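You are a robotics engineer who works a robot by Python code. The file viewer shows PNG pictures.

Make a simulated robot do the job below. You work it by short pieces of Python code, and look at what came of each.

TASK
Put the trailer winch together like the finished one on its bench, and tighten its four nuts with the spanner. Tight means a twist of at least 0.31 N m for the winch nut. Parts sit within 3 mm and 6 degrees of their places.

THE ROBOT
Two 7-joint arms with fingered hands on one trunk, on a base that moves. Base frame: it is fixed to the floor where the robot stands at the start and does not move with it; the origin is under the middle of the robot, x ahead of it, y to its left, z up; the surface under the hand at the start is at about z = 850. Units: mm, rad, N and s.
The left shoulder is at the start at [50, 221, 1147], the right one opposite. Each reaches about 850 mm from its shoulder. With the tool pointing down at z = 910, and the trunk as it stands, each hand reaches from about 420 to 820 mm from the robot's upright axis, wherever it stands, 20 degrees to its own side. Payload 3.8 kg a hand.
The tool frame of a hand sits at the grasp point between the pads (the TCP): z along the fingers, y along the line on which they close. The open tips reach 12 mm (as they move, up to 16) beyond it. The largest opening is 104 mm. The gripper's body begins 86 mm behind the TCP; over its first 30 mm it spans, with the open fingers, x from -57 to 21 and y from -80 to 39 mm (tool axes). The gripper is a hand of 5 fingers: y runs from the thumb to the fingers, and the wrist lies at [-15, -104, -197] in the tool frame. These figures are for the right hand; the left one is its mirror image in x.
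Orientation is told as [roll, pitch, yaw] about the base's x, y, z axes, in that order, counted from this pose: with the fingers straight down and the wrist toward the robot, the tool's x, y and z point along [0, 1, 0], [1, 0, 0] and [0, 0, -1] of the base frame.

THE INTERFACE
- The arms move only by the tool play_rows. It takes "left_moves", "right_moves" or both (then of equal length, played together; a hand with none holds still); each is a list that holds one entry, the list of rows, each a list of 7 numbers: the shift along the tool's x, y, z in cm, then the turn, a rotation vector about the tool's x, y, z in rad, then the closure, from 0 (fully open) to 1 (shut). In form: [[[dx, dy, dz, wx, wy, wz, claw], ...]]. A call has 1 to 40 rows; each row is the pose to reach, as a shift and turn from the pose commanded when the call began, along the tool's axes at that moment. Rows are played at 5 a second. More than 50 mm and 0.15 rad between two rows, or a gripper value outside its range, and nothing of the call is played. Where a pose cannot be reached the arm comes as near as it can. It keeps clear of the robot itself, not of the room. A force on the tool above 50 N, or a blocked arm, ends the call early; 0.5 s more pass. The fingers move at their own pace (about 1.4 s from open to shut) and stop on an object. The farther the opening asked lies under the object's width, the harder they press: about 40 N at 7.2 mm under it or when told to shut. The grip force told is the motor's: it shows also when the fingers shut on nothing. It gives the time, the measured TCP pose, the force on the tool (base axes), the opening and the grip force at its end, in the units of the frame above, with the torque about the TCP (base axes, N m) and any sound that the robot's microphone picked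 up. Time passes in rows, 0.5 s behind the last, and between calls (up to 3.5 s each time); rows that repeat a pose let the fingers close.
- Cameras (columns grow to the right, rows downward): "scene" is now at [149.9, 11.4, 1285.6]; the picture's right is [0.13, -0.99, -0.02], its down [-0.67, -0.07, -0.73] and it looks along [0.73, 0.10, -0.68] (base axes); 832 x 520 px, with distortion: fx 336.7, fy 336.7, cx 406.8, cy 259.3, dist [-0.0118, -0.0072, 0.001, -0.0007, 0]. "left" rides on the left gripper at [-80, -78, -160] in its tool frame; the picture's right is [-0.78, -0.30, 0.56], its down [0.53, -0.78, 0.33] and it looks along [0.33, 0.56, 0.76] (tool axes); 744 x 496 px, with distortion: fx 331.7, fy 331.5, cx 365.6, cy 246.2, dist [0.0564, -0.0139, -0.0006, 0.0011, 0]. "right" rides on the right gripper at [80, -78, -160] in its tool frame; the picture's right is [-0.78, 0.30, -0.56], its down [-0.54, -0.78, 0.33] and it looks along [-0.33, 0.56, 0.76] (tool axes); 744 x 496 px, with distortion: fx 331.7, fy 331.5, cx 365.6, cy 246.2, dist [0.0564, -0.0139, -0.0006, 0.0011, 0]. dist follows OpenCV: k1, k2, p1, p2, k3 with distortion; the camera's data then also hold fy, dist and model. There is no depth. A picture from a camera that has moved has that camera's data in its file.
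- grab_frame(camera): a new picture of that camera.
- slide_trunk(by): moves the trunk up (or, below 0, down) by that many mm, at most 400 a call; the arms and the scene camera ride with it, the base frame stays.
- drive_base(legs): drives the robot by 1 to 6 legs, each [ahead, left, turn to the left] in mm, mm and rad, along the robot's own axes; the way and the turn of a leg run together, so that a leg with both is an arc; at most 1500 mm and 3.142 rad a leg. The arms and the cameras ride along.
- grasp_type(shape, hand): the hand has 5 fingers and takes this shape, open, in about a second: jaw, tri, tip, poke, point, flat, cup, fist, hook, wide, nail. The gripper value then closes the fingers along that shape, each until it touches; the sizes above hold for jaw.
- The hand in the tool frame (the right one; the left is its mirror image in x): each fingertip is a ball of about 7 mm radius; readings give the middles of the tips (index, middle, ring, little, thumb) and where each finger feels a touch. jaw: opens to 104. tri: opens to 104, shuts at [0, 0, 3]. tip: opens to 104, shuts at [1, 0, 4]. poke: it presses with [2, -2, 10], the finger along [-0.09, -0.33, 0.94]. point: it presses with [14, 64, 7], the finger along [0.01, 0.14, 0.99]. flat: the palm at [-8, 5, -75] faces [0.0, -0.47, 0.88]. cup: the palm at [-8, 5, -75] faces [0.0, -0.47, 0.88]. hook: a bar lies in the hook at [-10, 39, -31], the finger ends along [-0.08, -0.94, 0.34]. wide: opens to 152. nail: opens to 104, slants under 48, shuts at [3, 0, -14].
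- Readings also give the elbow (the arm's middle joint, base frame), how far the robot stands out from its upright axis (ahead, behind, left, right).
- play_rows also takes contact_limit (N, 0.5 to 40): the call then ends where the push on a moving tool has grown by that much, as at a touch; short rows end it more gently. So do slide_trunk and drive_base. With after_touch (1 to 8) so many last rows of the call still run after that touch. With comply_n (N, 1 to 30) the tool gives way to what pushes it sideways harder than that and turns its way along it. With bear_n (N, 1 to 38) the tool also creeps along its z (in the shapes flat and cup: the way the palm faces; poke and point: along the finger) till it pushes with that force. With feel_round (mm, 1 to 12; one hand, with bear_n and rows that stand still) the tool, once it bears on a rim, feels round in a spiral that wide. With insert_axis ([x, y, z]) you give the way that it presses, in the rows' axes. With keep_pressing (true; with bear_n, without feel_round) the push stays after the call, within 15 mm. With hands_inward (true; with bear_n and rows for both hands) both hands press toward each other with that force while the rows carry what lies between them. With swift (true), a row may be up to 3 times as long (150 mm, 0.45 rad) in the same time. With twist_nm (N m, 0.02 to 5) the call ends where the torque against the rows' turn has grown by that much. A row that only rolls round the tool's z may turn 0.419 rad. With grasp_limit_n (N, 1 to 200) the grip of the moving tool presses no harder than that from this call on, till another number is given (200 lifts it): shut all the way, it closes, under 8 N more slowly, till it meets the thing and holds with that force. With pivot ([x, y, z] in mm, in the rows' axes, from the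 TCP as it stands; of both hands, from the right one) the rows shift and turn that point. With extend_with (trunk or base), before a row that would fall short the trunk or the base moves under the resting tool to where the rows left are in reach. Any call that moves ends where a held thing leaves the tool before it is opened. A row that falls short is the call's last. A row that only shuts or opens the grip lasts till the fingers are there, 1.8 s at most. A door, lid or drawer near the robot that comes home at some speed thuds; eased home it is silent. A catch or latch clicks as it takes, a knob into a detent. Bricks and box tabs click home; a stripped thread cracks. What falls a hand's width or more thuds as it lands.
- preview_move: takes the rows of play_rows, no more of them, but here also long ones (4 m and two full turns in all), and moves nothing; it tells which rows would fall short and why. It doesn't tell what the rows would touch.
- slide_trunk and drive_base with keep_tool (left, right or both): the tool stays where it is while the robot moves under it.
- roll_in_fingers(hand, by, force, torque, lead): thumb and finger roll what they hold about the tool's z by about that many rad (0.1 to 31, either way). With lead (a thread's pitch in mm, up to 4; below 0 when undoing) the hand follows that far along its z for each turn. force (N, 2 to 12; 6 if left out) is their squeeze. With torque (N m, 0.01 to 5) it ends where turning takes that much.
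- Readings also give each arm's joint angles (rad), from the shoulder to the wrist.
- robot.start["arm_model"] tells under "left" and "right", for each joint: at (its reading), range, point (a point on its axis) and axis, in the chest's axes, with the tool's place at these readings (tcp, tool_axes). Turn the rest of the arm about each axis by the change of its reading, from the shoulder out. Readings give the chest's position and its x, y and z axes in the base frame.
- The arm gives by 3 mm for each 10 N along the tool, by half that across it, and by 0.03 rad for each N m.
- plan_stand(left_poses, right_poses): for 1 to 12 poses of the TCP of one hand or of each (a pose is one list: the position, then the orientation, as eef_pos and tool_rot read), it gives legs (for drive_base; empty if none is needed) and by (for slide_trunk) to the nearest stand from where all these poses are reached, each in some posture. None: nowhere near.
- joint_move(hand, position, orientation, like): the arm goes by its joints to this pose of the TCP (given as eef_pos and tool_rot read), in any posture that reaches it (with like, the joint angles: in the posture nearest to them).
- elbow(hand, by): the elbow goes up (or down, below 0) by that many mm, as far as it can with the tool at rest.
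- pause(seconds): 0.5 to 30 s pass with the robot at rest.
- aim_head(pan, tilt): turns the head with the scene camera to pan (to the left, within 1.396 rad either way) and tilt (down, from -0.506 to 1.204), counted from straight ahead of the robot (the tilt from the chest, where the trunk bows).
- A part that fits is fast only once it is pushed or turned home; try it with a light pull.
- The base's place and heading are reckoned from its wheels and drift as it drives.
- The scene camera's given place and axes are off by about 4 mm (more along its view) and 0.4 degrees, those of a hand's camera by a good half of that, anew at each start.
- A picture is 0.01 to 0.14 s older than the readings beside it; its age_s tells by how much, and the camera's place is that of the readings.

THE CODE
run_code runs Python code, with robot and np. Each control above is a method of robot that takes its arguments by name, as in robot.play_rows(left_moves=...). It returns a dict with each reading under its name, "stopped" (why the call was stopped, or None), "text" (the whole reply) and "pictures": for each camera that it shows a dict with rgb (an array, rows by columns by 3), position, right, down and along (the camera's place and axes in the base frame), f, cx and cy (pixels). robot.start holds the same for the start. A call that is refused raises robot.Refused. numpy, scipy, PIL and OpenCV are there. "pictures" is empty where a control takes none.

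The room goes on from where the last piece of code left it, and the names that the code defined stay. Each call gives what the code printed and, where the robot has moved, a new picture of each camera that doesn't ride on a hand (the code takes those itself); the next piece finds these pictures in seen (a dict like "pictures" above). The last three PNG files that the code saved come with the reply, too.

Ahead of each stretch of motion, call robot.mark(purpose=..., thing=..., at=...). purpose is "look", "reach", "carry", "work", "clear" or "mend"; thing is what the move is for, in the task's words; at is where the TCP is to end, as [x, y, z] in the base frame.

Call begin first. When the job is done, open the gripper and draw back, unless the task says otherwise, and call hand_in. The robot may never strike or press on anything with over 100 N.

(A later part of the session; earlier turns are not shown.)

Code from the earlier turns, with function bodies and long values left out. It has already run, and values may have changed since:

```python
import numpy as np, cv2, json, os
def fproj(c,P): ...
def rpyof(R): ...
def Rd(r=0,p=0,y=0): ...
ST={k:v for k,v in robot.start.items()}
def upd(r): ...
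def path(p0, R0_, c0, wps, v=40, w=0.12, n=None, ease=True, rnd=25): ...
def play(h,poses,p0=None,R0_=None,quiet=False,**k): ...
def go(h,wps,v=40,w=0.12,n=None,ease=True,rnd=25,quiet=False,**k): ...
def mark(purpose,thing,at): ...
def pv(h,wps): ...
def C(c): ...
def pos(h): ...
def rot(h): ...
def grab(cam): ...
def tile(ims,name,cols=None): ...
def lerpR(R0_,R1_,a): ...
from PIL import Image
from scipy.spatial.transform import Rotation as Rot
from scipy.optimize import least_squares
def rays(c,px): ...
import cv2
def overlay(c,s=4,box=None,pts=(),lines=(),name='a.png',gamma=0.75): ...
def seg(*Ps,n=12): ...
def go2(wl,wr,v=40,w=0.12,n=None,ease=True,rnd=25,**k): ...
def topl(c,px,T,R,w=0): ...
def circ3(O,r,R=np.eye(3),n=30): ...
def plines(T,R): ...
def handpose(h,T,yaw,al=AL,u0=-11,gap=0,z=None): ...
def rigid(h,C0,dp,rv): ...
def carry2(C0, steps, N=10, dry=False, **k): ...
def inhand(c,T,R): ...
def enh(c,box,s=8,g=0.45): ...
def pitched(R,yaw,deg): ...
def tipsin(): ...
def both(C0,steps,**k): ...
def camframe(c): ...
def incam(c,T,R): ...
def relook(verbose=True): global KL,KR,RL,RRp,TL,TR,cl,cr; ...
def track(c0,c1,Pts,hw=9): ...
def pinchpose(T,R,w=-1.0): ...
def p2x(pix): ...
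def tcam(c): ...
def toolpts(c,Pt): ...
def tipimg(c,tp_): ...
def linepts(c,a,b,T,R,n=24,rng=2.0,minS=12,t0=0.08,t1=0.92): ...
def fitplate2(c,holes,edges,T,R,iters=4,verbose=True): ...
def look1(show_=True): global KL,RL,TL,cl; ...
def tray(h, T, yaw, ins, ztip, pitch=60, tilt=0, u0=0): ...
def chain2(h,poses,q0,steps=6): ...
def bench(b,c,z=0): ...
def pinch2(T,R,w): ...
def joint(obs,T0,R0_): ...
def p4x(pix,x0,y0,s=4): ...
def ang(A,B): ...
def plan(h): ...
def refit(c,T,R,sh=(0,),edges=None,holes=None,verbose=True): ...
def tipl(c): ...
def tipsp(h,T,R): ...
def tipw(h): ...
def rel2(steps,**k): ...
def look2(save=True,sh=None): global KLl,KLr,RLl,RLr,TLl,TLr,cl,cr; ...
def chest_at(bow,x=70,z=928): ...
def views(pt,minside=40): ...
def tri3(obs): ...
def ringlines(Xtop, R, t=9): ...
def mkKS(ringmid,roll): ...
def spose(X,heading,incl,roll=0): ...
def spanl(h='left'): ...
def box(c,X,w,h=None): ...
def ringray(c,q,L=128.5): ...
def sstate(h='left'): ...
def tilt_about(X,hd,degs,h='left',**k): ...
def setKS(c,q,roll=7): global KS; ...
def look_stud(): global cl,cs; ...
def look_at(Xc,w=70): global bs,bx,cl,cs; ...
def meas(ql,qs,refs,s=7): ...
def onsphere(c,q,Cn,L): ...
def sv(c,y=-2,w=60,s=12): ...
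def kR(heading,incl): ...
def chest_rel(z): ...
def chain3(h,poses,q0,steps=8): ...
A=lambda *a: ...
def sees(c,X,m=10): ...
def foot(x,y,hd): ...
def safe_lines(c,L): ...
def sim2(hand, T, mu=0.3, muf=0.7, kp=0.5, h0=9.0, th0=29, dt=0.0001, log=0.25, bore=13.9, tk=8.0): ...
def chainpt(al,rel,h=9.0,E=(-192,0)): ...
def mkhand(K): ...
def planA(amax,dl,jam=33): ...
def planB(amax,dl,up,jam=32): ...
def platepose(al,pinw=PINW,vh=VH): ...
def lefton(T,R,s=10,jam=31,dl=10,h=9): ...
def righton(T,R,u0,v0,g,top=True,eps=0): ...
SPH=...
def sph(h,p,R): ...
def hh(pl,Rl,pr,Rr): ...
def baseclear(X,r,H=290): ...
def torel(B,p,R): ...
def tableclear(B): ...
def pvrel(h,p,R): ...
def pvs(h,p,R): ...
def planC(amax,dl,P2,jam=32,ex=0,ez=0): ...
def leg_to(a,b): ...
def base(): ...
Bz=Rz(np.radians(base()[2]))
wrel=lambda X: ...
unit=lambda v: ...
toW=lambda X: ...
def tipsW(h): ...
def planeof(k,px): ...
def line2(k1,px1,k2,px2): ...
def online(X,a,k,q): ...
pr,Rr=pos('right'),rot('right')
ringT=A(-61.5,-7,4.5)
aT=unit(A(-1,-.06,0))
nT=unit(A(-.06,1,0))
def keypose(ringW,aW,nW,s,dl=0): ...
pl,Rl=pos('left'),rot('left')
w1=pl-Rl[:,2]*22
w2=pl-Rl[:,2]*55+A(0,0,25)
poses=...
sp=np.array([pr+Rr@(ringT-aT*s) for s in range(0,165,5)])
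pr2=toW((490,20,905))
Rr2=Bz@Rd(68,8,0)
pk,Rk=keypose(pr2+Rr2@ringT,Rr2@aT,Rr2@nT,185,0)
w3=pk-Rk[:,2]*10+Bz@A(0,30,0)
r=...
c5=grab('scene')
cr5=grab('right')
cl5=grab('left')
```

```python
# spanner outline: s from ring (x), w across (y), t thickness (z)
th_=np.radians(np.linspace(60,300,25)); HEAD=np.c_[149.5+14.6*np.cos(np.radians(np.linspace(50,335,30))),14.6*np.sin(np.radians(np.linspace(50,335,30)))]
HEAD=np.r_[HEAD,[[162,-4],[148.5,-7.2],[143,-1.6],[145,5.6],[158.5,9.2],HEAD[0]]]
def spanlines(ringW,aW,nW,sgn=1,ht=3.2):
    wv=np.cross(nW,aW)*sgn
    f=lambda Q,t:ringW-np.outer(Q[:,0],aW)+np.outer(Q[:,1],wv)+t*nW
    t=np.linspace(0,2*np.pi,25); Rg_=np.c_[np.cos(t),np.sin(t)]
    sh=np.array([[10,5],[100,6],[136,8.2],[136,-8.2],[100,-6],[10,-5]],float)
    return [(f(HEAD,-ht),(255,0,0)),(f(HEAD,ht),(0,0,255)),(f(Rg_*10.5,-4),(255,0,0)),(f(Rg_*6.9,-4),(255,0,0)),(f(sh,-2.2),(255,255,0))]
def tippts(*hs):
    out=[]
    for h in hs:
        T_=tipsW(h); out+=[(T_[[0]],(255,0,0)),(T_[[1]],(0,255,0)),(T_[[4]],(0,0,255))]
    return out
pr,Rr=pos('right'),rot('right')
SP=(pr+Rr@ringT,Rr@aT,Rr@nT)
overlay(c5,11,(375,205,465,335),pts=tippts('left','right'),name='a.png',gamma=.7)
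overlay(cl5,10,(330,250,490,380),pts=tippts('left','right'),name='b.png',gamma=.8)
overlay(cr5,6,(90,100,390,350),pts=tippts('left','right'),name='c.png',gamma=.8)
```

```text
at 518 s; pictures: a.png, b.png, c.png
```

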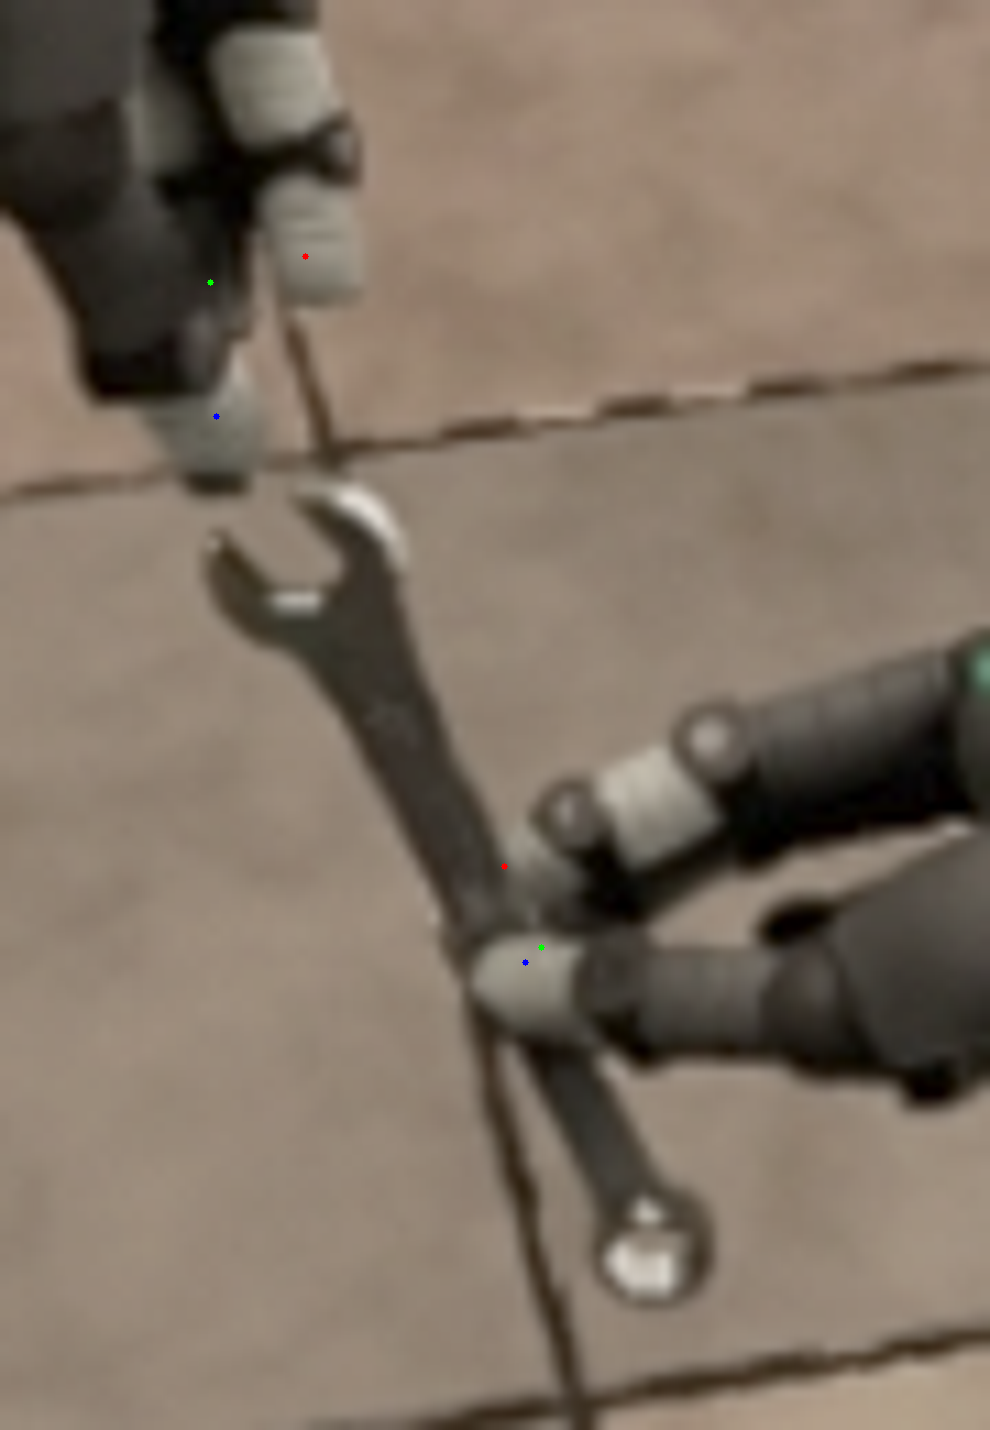

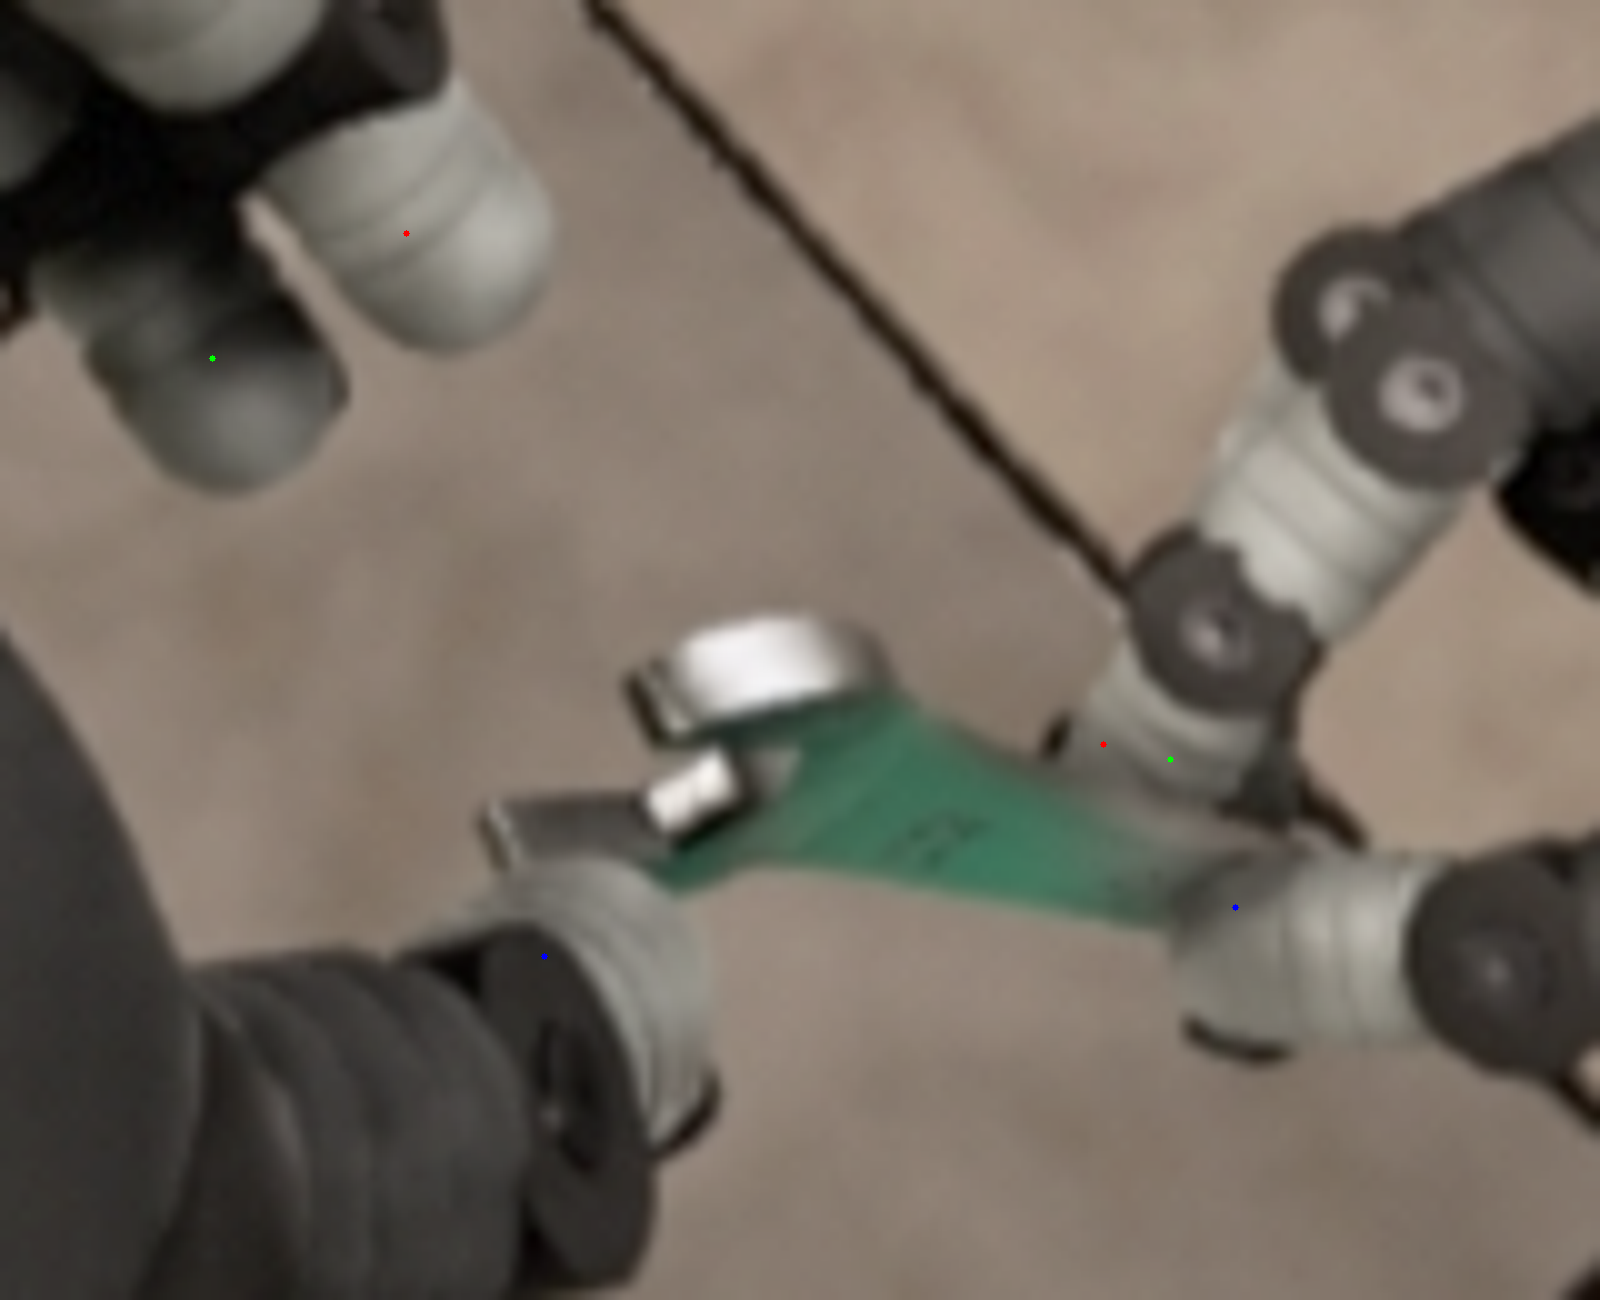

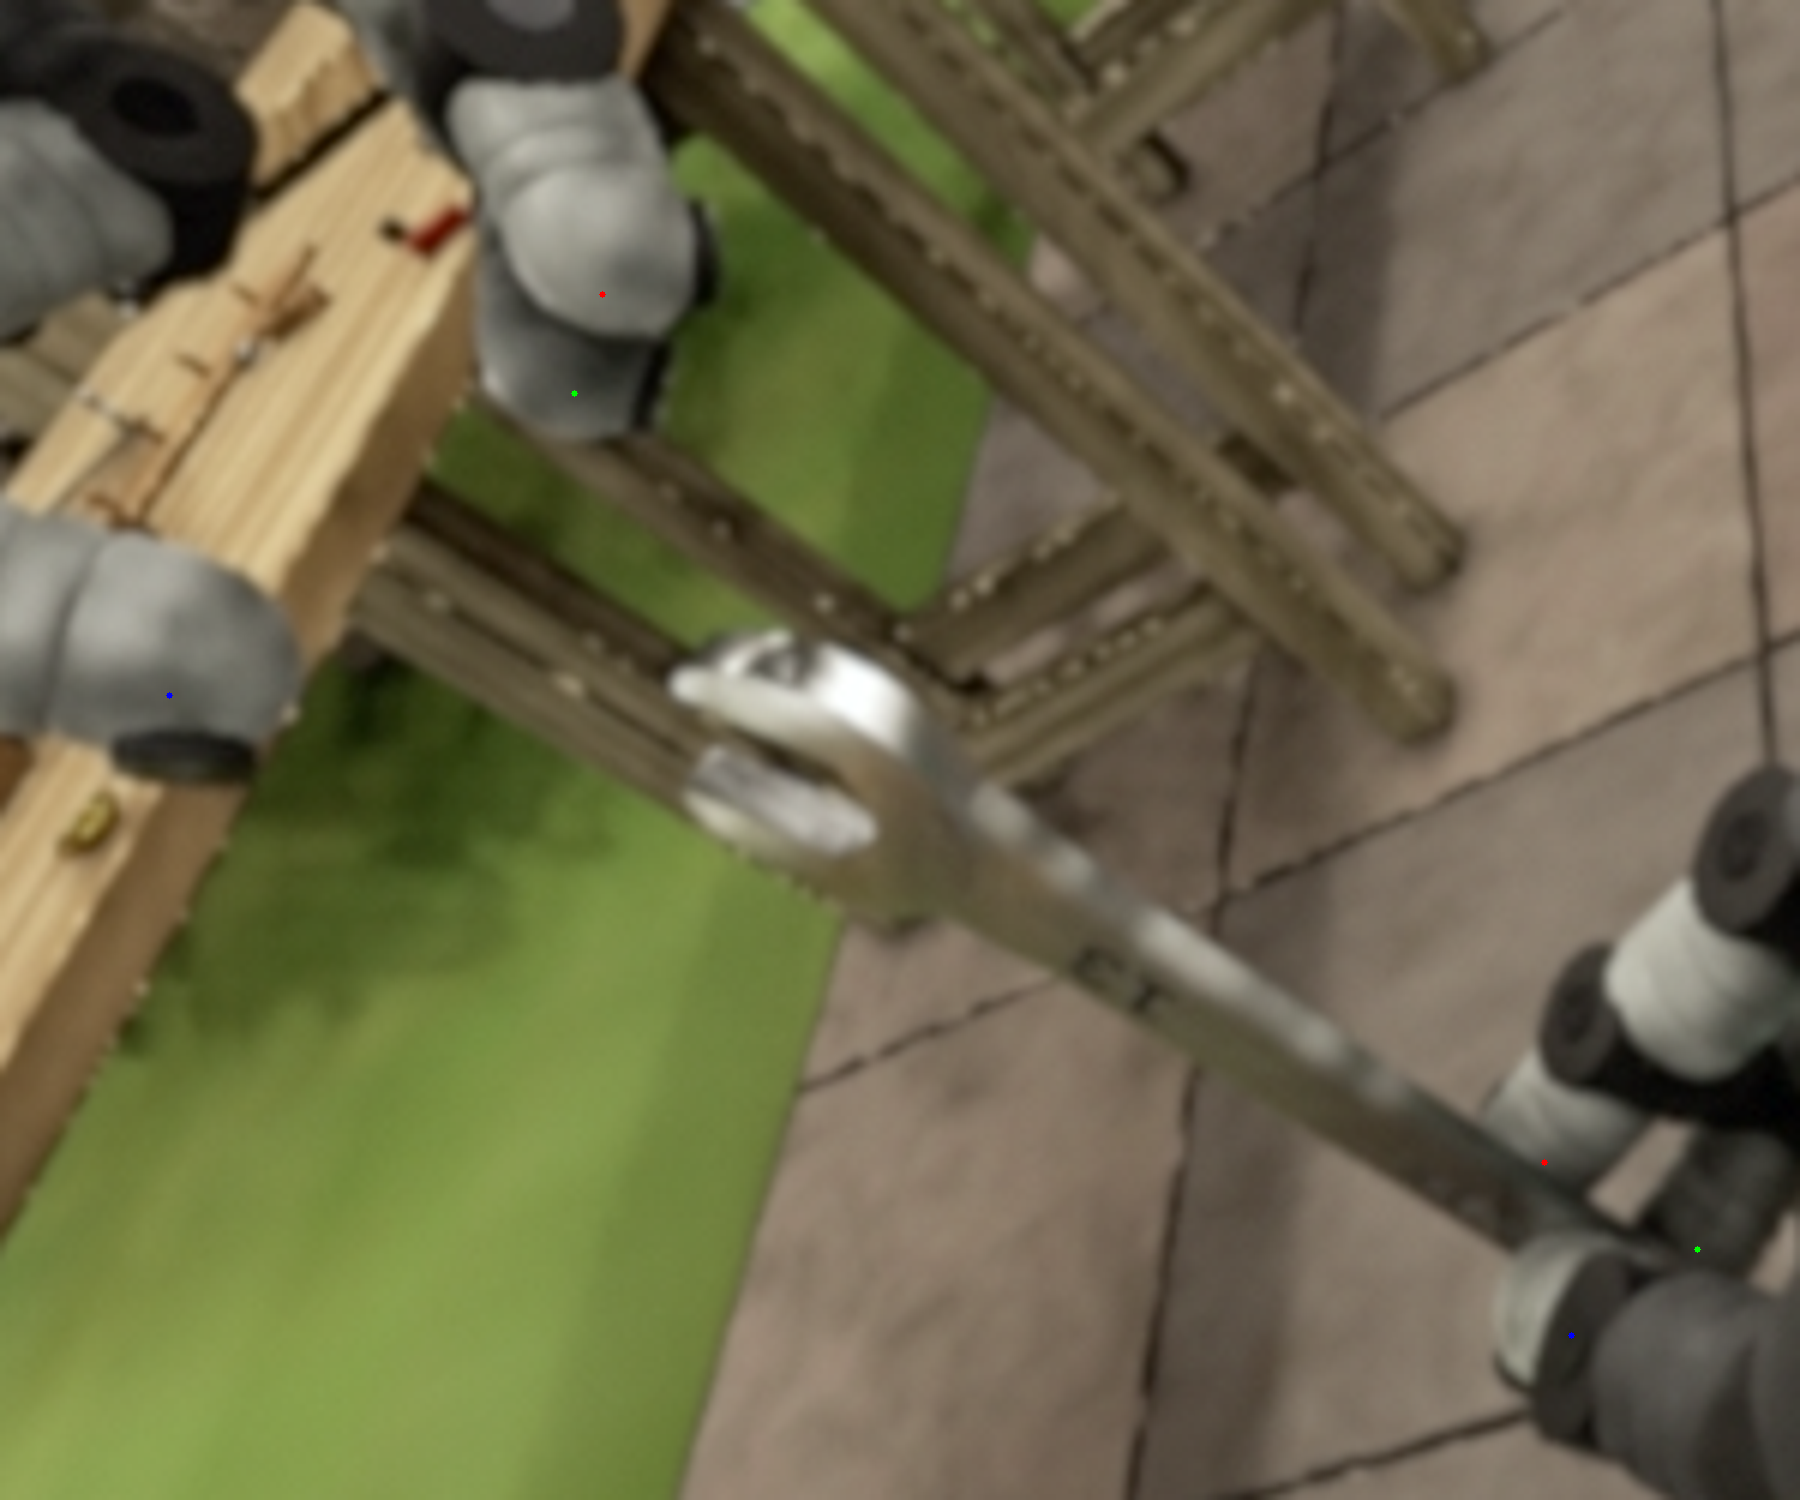

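```python
def shifted(c,dpx):
    k=dict(C(c)); k['cx']=k['cx']+dpx[0]; k['cy']=k['cy']+dpx[1]; return k
def spanfit(obs,ringW,aW,nW,sgn,lines=()):
    def pose(x):
        Q=Rot.from_rotvec(x[3:]).as_matrix(); piv=ringW-aW*140
        return piv+x[:3]+Q@(ringW-piv),Q@aW,Q@nW
    def f(x):
        r_,a_,n_=pose(x); w_=np.cross(n_,a_)*sgn; res=[]
        for k,q,(s,w,t) in obs:
            X=r_-a_*s+w_*w+n_*t; res+=list((fproj(k,X)[0]-q)*np.linalg.norm(X-k['position'])/335)
        for k,q in lines:
            o,D=rays(k,[q]); m=unit(np.cross(D[0],a_)); res.append((r_-o)@m)
        return np.r_[res,x[3:]*2]
    s=least_squares(f,np.zeros(6),x_scale=[1,1,1,.01,.01,.01]); print('res',s.fun.round(1)); return pose(s.x)
Ks,Kl,Kr=shifted(c5,(4/11,10/11)),shifted(cl5,(3.1,2.0)),shifted(cr5,(5/6,-48/6))
S_=lambda q:p4x([q],375,205,11)[0]; L_=lambda q:p4x([q],330,250,10)[0]; R_=lambda q:p4x([q],90,100,6)[0]
LT,STP=(162,-4.3,-3.2),(158.5,9.2,-3.2)
obs=[(Ks,S_((297,499)),LT),(Kl,L_((668,742)),LT),(Kr,R_((675,692)),LT),(Ks,S_((220,538)),STP),(Kl,L_((520,868)),STP),(Kr,R_((688,795)),STP),(Ks,S_((322,606)),(143,-1.6,-3.2)),(Kl,L_((752,790)),(143,-1.6,-3.2)),(Ks,S_((652,1256)),(0,0,-4))]
SP=spanfit(obs,*SP,1,lines=[(Kr,R_((1300,1105-15))),(Kl,L_((1050,850)))])
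pl,Rl=pos('left'),rot('left')
print('in left tool: s=140',(SP[0]-SP[1]*140-pl)@Rl,'a',SP[1]@Rl,'n',SP[2]@Rl)
ims=[]
for cc,K_,bx,s in((c5,Ks,(375,225,465,335),8),(cl5,Kl,(350,290,480,380),8),(cr5,Kr,(180,180,380,340),5)):
    im=overlay(cc,s,bx,name=None,gamma=.75)
    for Pp,col in spanlines(*SP): cv2.polylines(im,[np.round((fproj(K_,Pp)-bx[:2]+.5)*s-.5).astype(np.int32)],False,col,1,cv2.LINE_AA)
    ims.append(Image.fromarray(im))
tile(ims,'a.png')
```

```text
res [-2.4  1.9 -0.1  0.6 -0.4 -3.8 -1.7  3.4  1.6  0.7 -1.3 -4.1 -0.8  1.5  2.4  1.2 -0.5  1.9 -4.7 -0.3  0.1  0.   0.3]
in left tool: s=140 [ 5.02 -0.13 48.99] a [-0.05  0.03  1.  ] n [ 0.13  0.99 -0.02]
at 518 s; pictures: a.png
```

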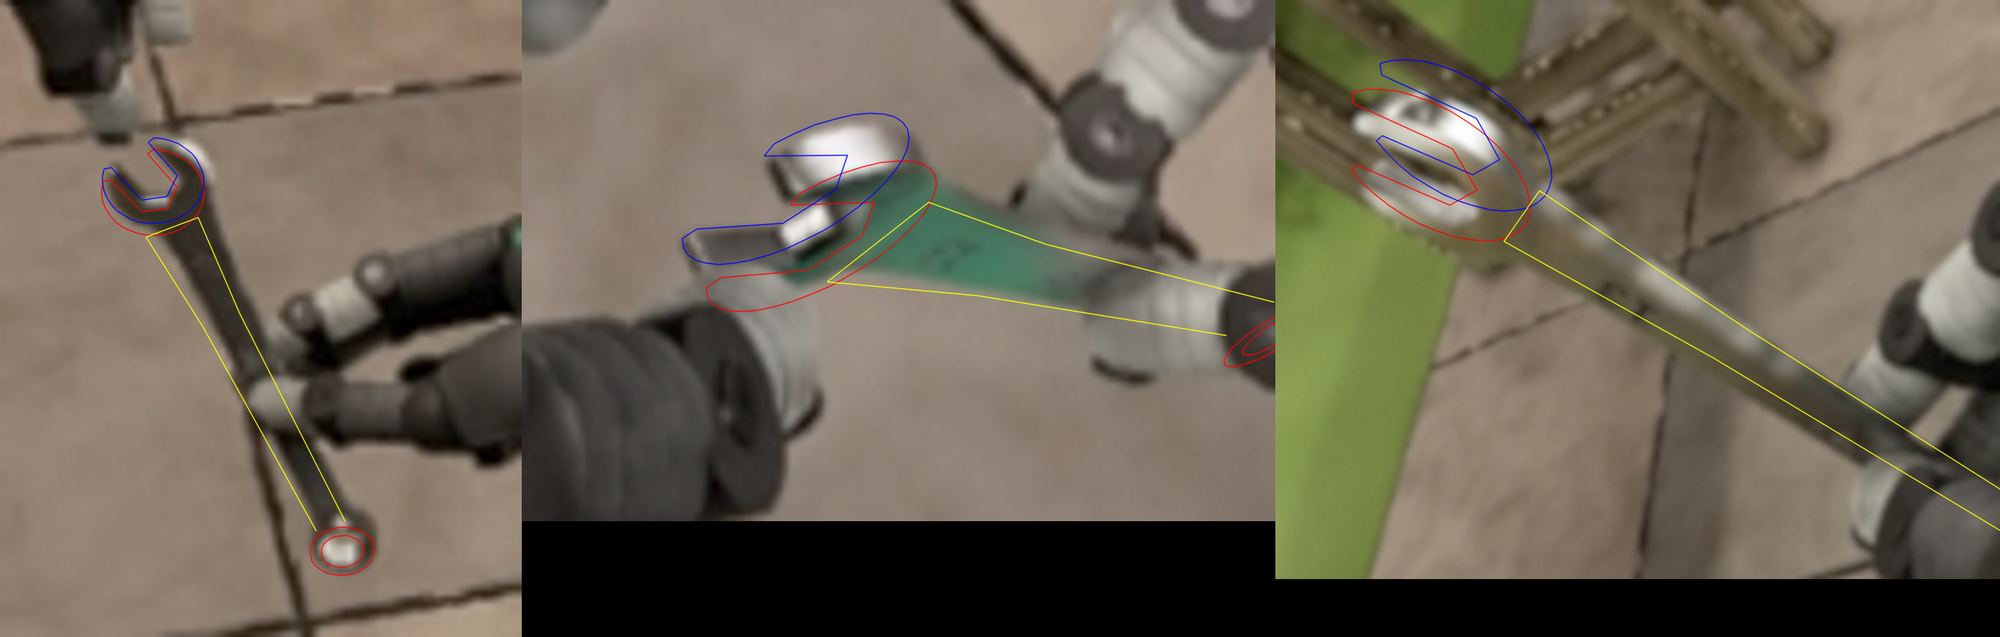

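```python
nW=unit(SP[2]+Rl[:,1]); aW=SP[1]; nW=unit(nW-aW*(aW@nW))
pk,Rk=keypose(SP[0],aW,nW,140,0)
mark('mend','spanner',pk)
r=go('left',[(pk-Rk[:,2]*24,Rk,.72),(pk,Rk,.78)],v=14,w=.05,rnd=8); print(ST['left_fingertips'],ST['right_fingertips'])
c6=grab('scene'); cr6=grab('right'); cl6=grab('left')
overlay(c6,14,(375,215,455,305),pts=tippts('left','right'),name='a.png',gamma=.6)
overlay(cl6,10,(310,250,470,380),pts=tippts('left','right'),name='b.png',gamma=.7)
overlay(cr6,8,(150,140,350,310),pts=tippts('left','right'),name='c.png',gamma=.8)
```

```text
left t 519.8 pos [-442.4, 529.4, 974.0] rot [-24.2  11.2 -96.3] F [0.7, 0.3, 1.6] T [-0.01, 0.0, 0.01] w 24.2 g 0.3 stopped None
   | right_touch: [[8.9, -0.1, 4.0], [-8.6, 0.2, 4.1], -, -, [0.3, -4.5, 3.0]]
   | left joints allow a turn about the tool's z of: [2.793, -2.443]
[[-8.0, 19.1, 4.0], [9.5, 17.9, 4.4], [25.0, -7.3, -55.6], [35.3, -7.7, -61.5], [-0.2, -19.8, 2.7]] [[9.8, 4.2, 3.5], [-10.0, 5.3, 4.3], [-25.2, -4.0, -65.8], [-37.0, -4.8, -69.9], [-0.5, -9.9, 2.0]]
at 520 s; pictures: scene, a.png, b.png, c.png
```

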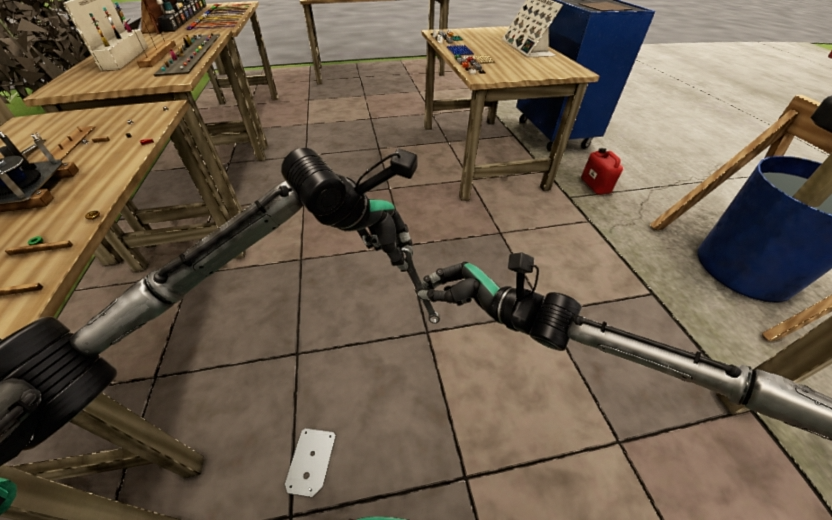

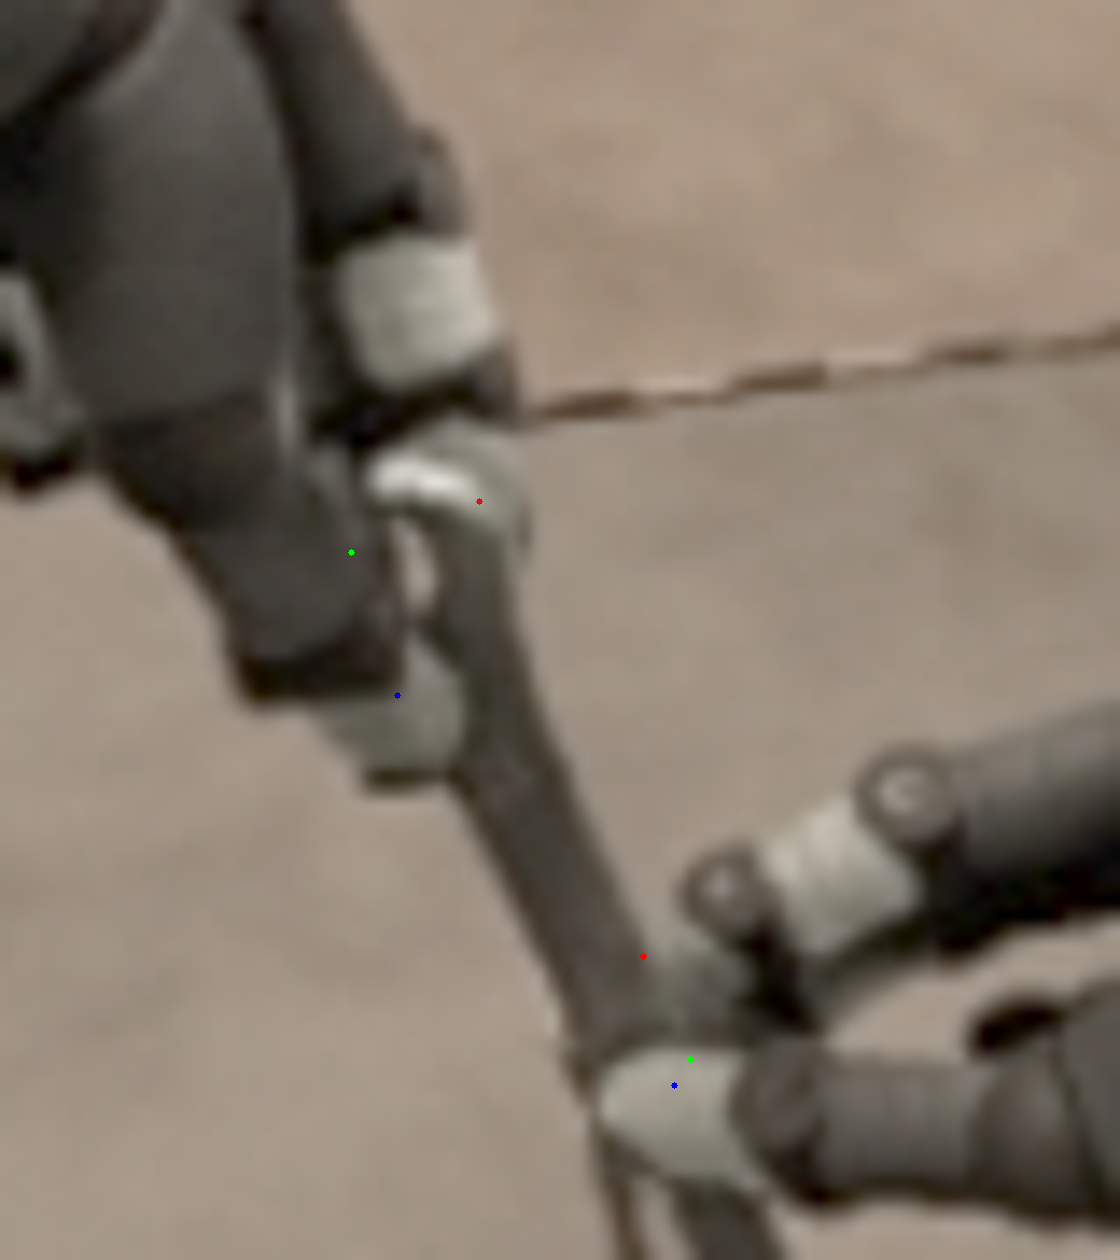

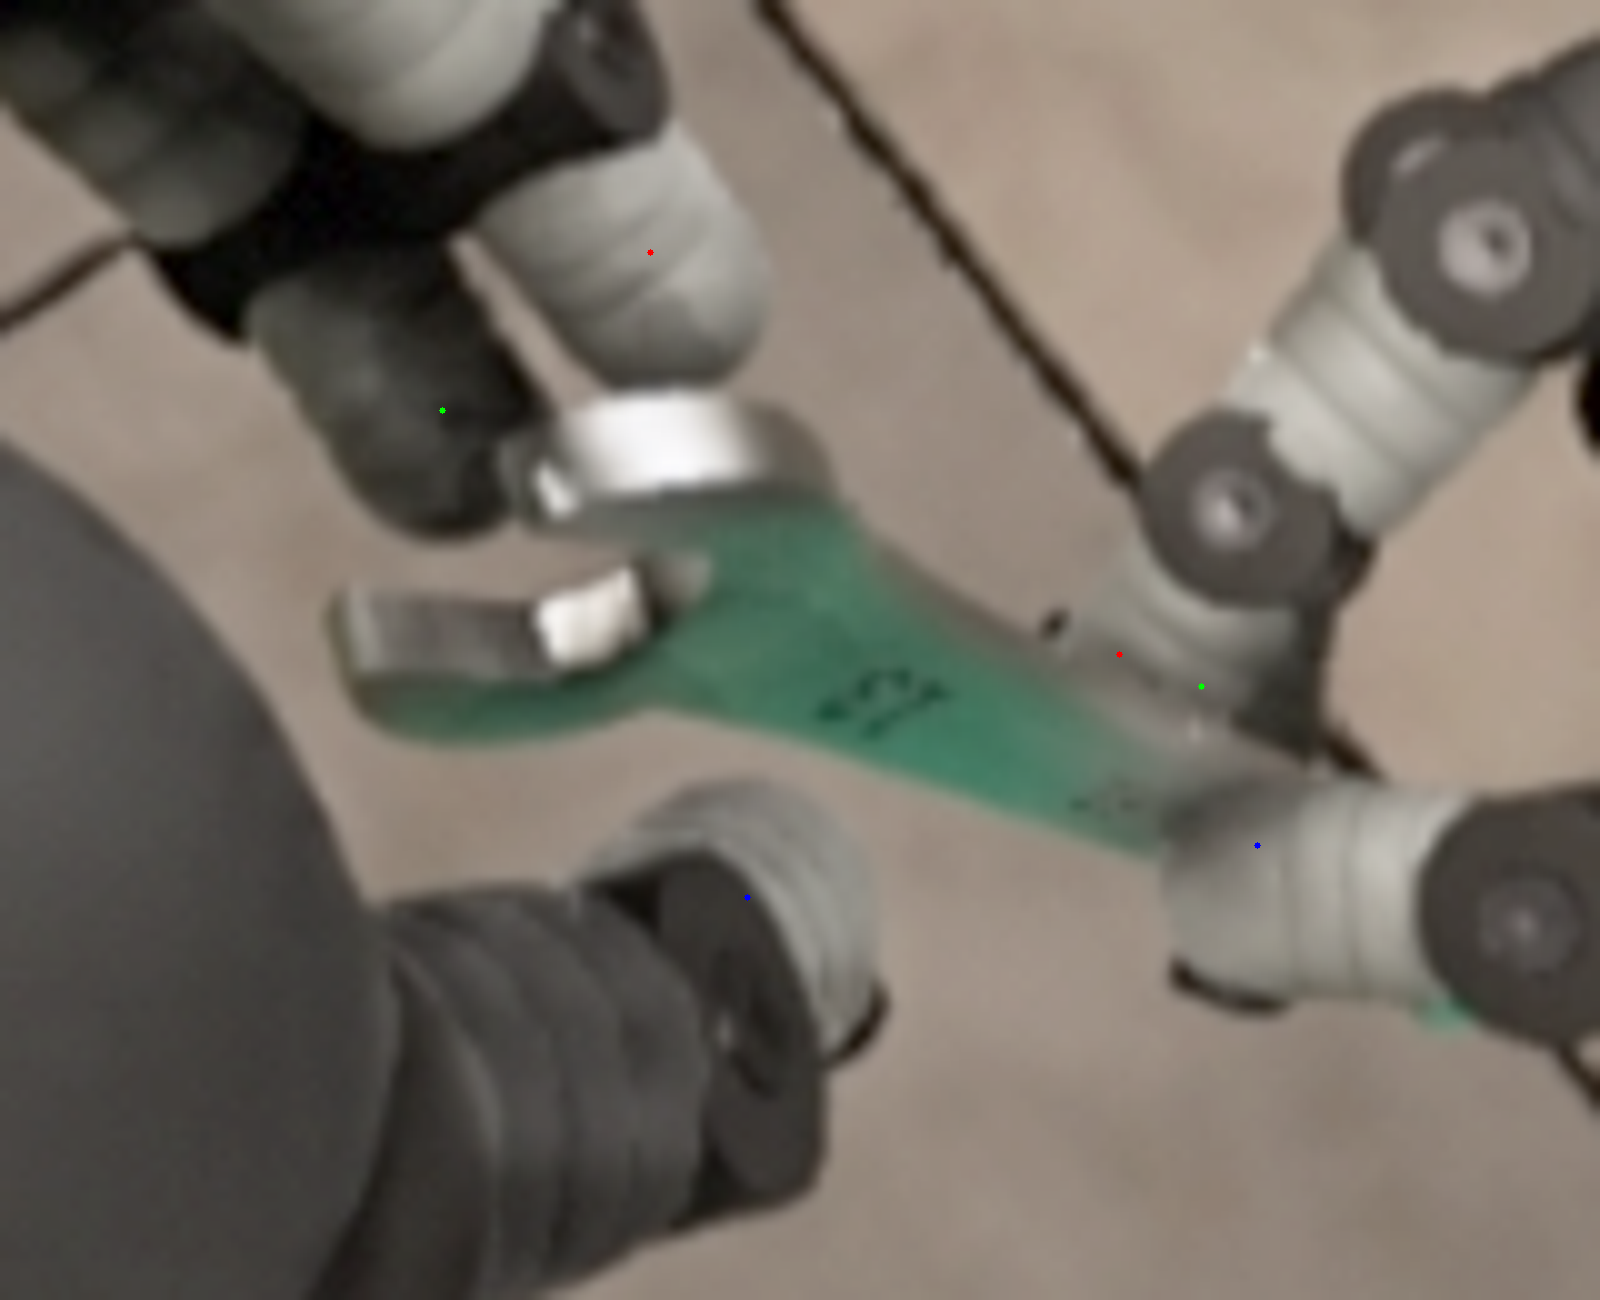

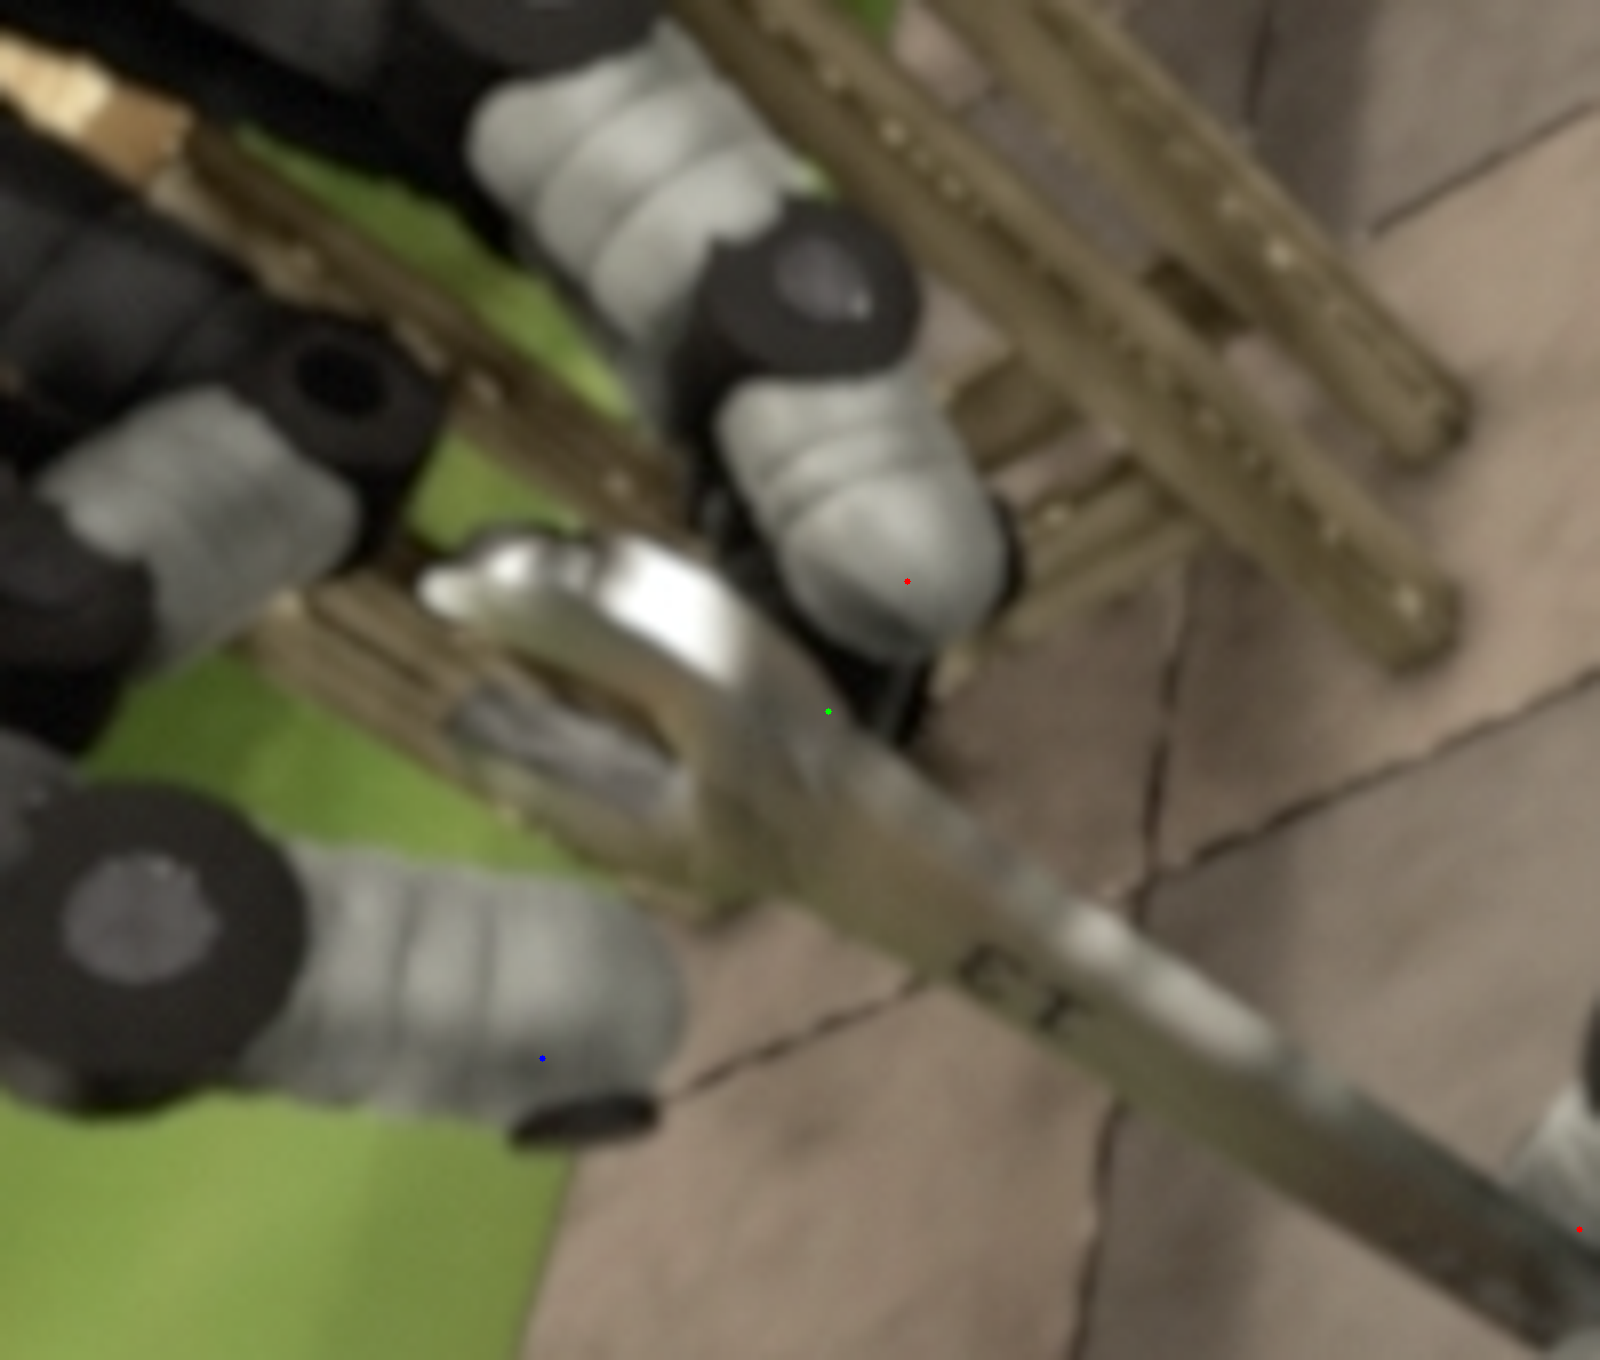

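```python
Ks,Kl,Kr=shifted(c6,(-3/14,12/14)),shifted(cl6,(1.0,2.4)),shifted(cr6,(3/8,-45/8))
S_=lambda q:p4x([q],375,215,14)[0]; L_=lambda q:p4x([q],310,250,10)[0]; R_=lambda q:p4x([q],150,140,8)[0]
LAB=(118.5,0,-2.2)
obs=[(Ks,S_((378,505)),LT),(Kl,L_((525,522)),LT),(Kr,R_((425,598)),LT),(Kl,L_((358,690)),STP),(Kr,R_((452,745)),STP),(Kl,L_((655,635)),(143,0,-3.2)),
     (Kl,L_((655,703)),(136.5,8.5,-2.3)),(Kr,R_((790,898)),(136.5,8.5,-2.3)),(Kl,L_((885,703)),LAB),(Kr,R_((1022,990)),LAB),(Ks,S_((505,778)),LAB),(Ks,p4x([(652,1256)],375,205,11)[0],(0,0,-4))]
SP=spanfit(obs,*SP,1)
pl,Rl=pos('left'),rot('left')
print('in left tool: s=140',(SP[0]-SP[1]*140-pl)@Rl,'a',SP[1]@Rl,'n',SP[2]@Rl)
print('in right tool ring',(SP[0]-pos('right'))@rot('right'),SP[1]@rot('right'),SP[2]@rot('right'))
ims=[]
for cc,K_,bx,s in((c6,Ks,(375,225,465,335),8),(cl6,Kl,(330,270,460,360),8),(cr6,Kr,(180,180,380,340),5)):
    im=overlay(cc,s,bx,name=None,gamma=.75)
    for Pp,col in spanlines(*SP): cv2.polylines(im,[np.round((fproj(K_,Pp)-bx[:2]+.5)*s-.5).astype(np.int32)],False,col,1,cv2.LINE_AA)
    ims.append(Image.fromarray(im))
tile(ims,'a.png')
```

```text
res [-1.1  0.9  1.2  1.4  1.3 -1.6  2.1  0.3 -0.2 -2.5  1.4  1.1 -2.   2.  -1.7 -1.8 -0.2  0.3  1.7 -2.3 -2.5  2.2  1.   0.  -0.   0.  -0. ]
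in left tool: s=140 [-1.82  0.07  5.07] a [-0.    0.01  1.  ] n [ 0.06  1.   -0.01]
in right tool ring [-66.32  -2.87   1.07] [-1.   -0.02 -0.05] [-0.02  0.99  0.13]
at 520 s; pictures: a.png
```

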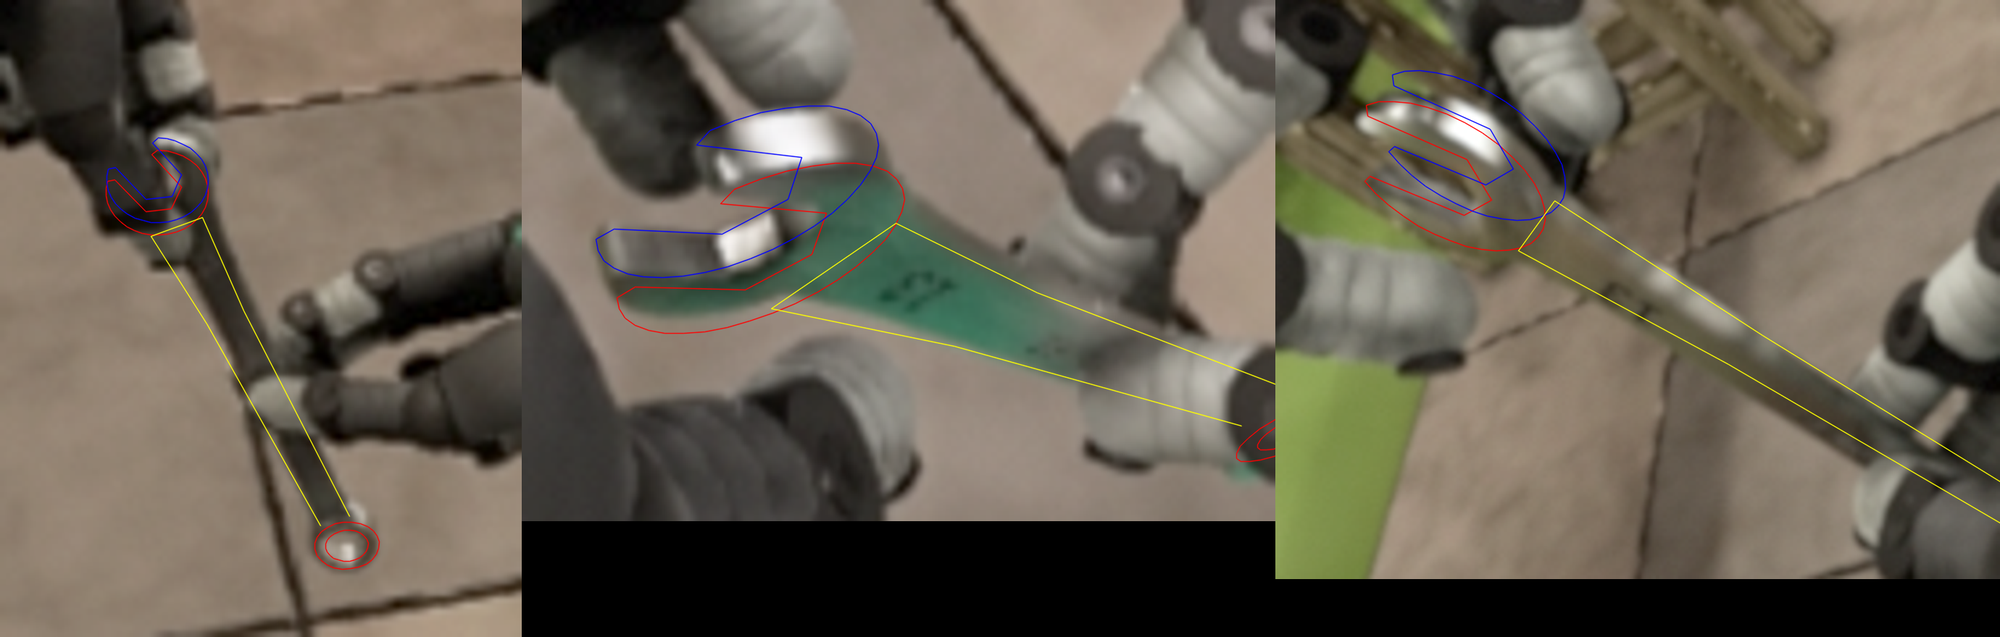

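```python
pk=pl+Rl@A(-2.4,0,3.2)
mark('mend','spanner',pk)
r=play('left',[(pk,Rl,.8),(pk,Rl,.82),(pk,Rl,.84),(pk,Rl,1),(pk,Rl,1)],grasp_limit_n=12); print((pos('left')-pl)@Rl,ST['left_fingertips'],ST['right_fingertips'])
def look3(tag=None):
    global cS,cL,cR
    cS=grab('scene'); cR=grab('right'); cL=grab('left')
look3()
overlay(cL,10,(310,250,470,380),pts=tippts('left','right'),name='b.png',gamma=.7)
overlay(cR,8,(150,140,350,310),pts=tippts('left','right'),name='c.png',gamma=.8)
```

```text
left t 522.3 pos [-445.8, 528.8, 972.8] rot [-24.2  11.1 -96.3] F [-0.2, -0.1, 0.6] T [0.0, -0.02, 0.02] w 2.2 g 12.0 stopped None
   | left_mean force: [-0.23, 0.03, -0.11]
   | left_touch: [[-9.9, 0.7, 4.3], [8.1, 1.8, 2.8], -, -, [-0.1, -3.1, 1.9]]
   | right_mean force: [0.1, -0.04, 0.1]
   | right_touch: [[9.0, 0.1, 4.3], [-10.4, 0.1, 3.6], -, -, [-0.5, -4.7, 2.5]]
   | left joints allow a turn about the tool's z of: [2.793, -2.618]
[-2.62  1.18  2.26] [[-9.7, 5.7, 3.7], [8.8, 6.7, 3.4], [25.0, -6.5, -62.2], [35.5, -9.0, -67.4], [0.4, -8.6, 1.4]] [[8.2, 5.1, 3.3], [-10.0, 5.3, 4.3], [-25.2, -4.0, -65.8], [-37.0, -4.8, -69.9], [-0.5, -9.9, 2.0]]
at 522 s; pictures: scene, b.png, c.png
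```

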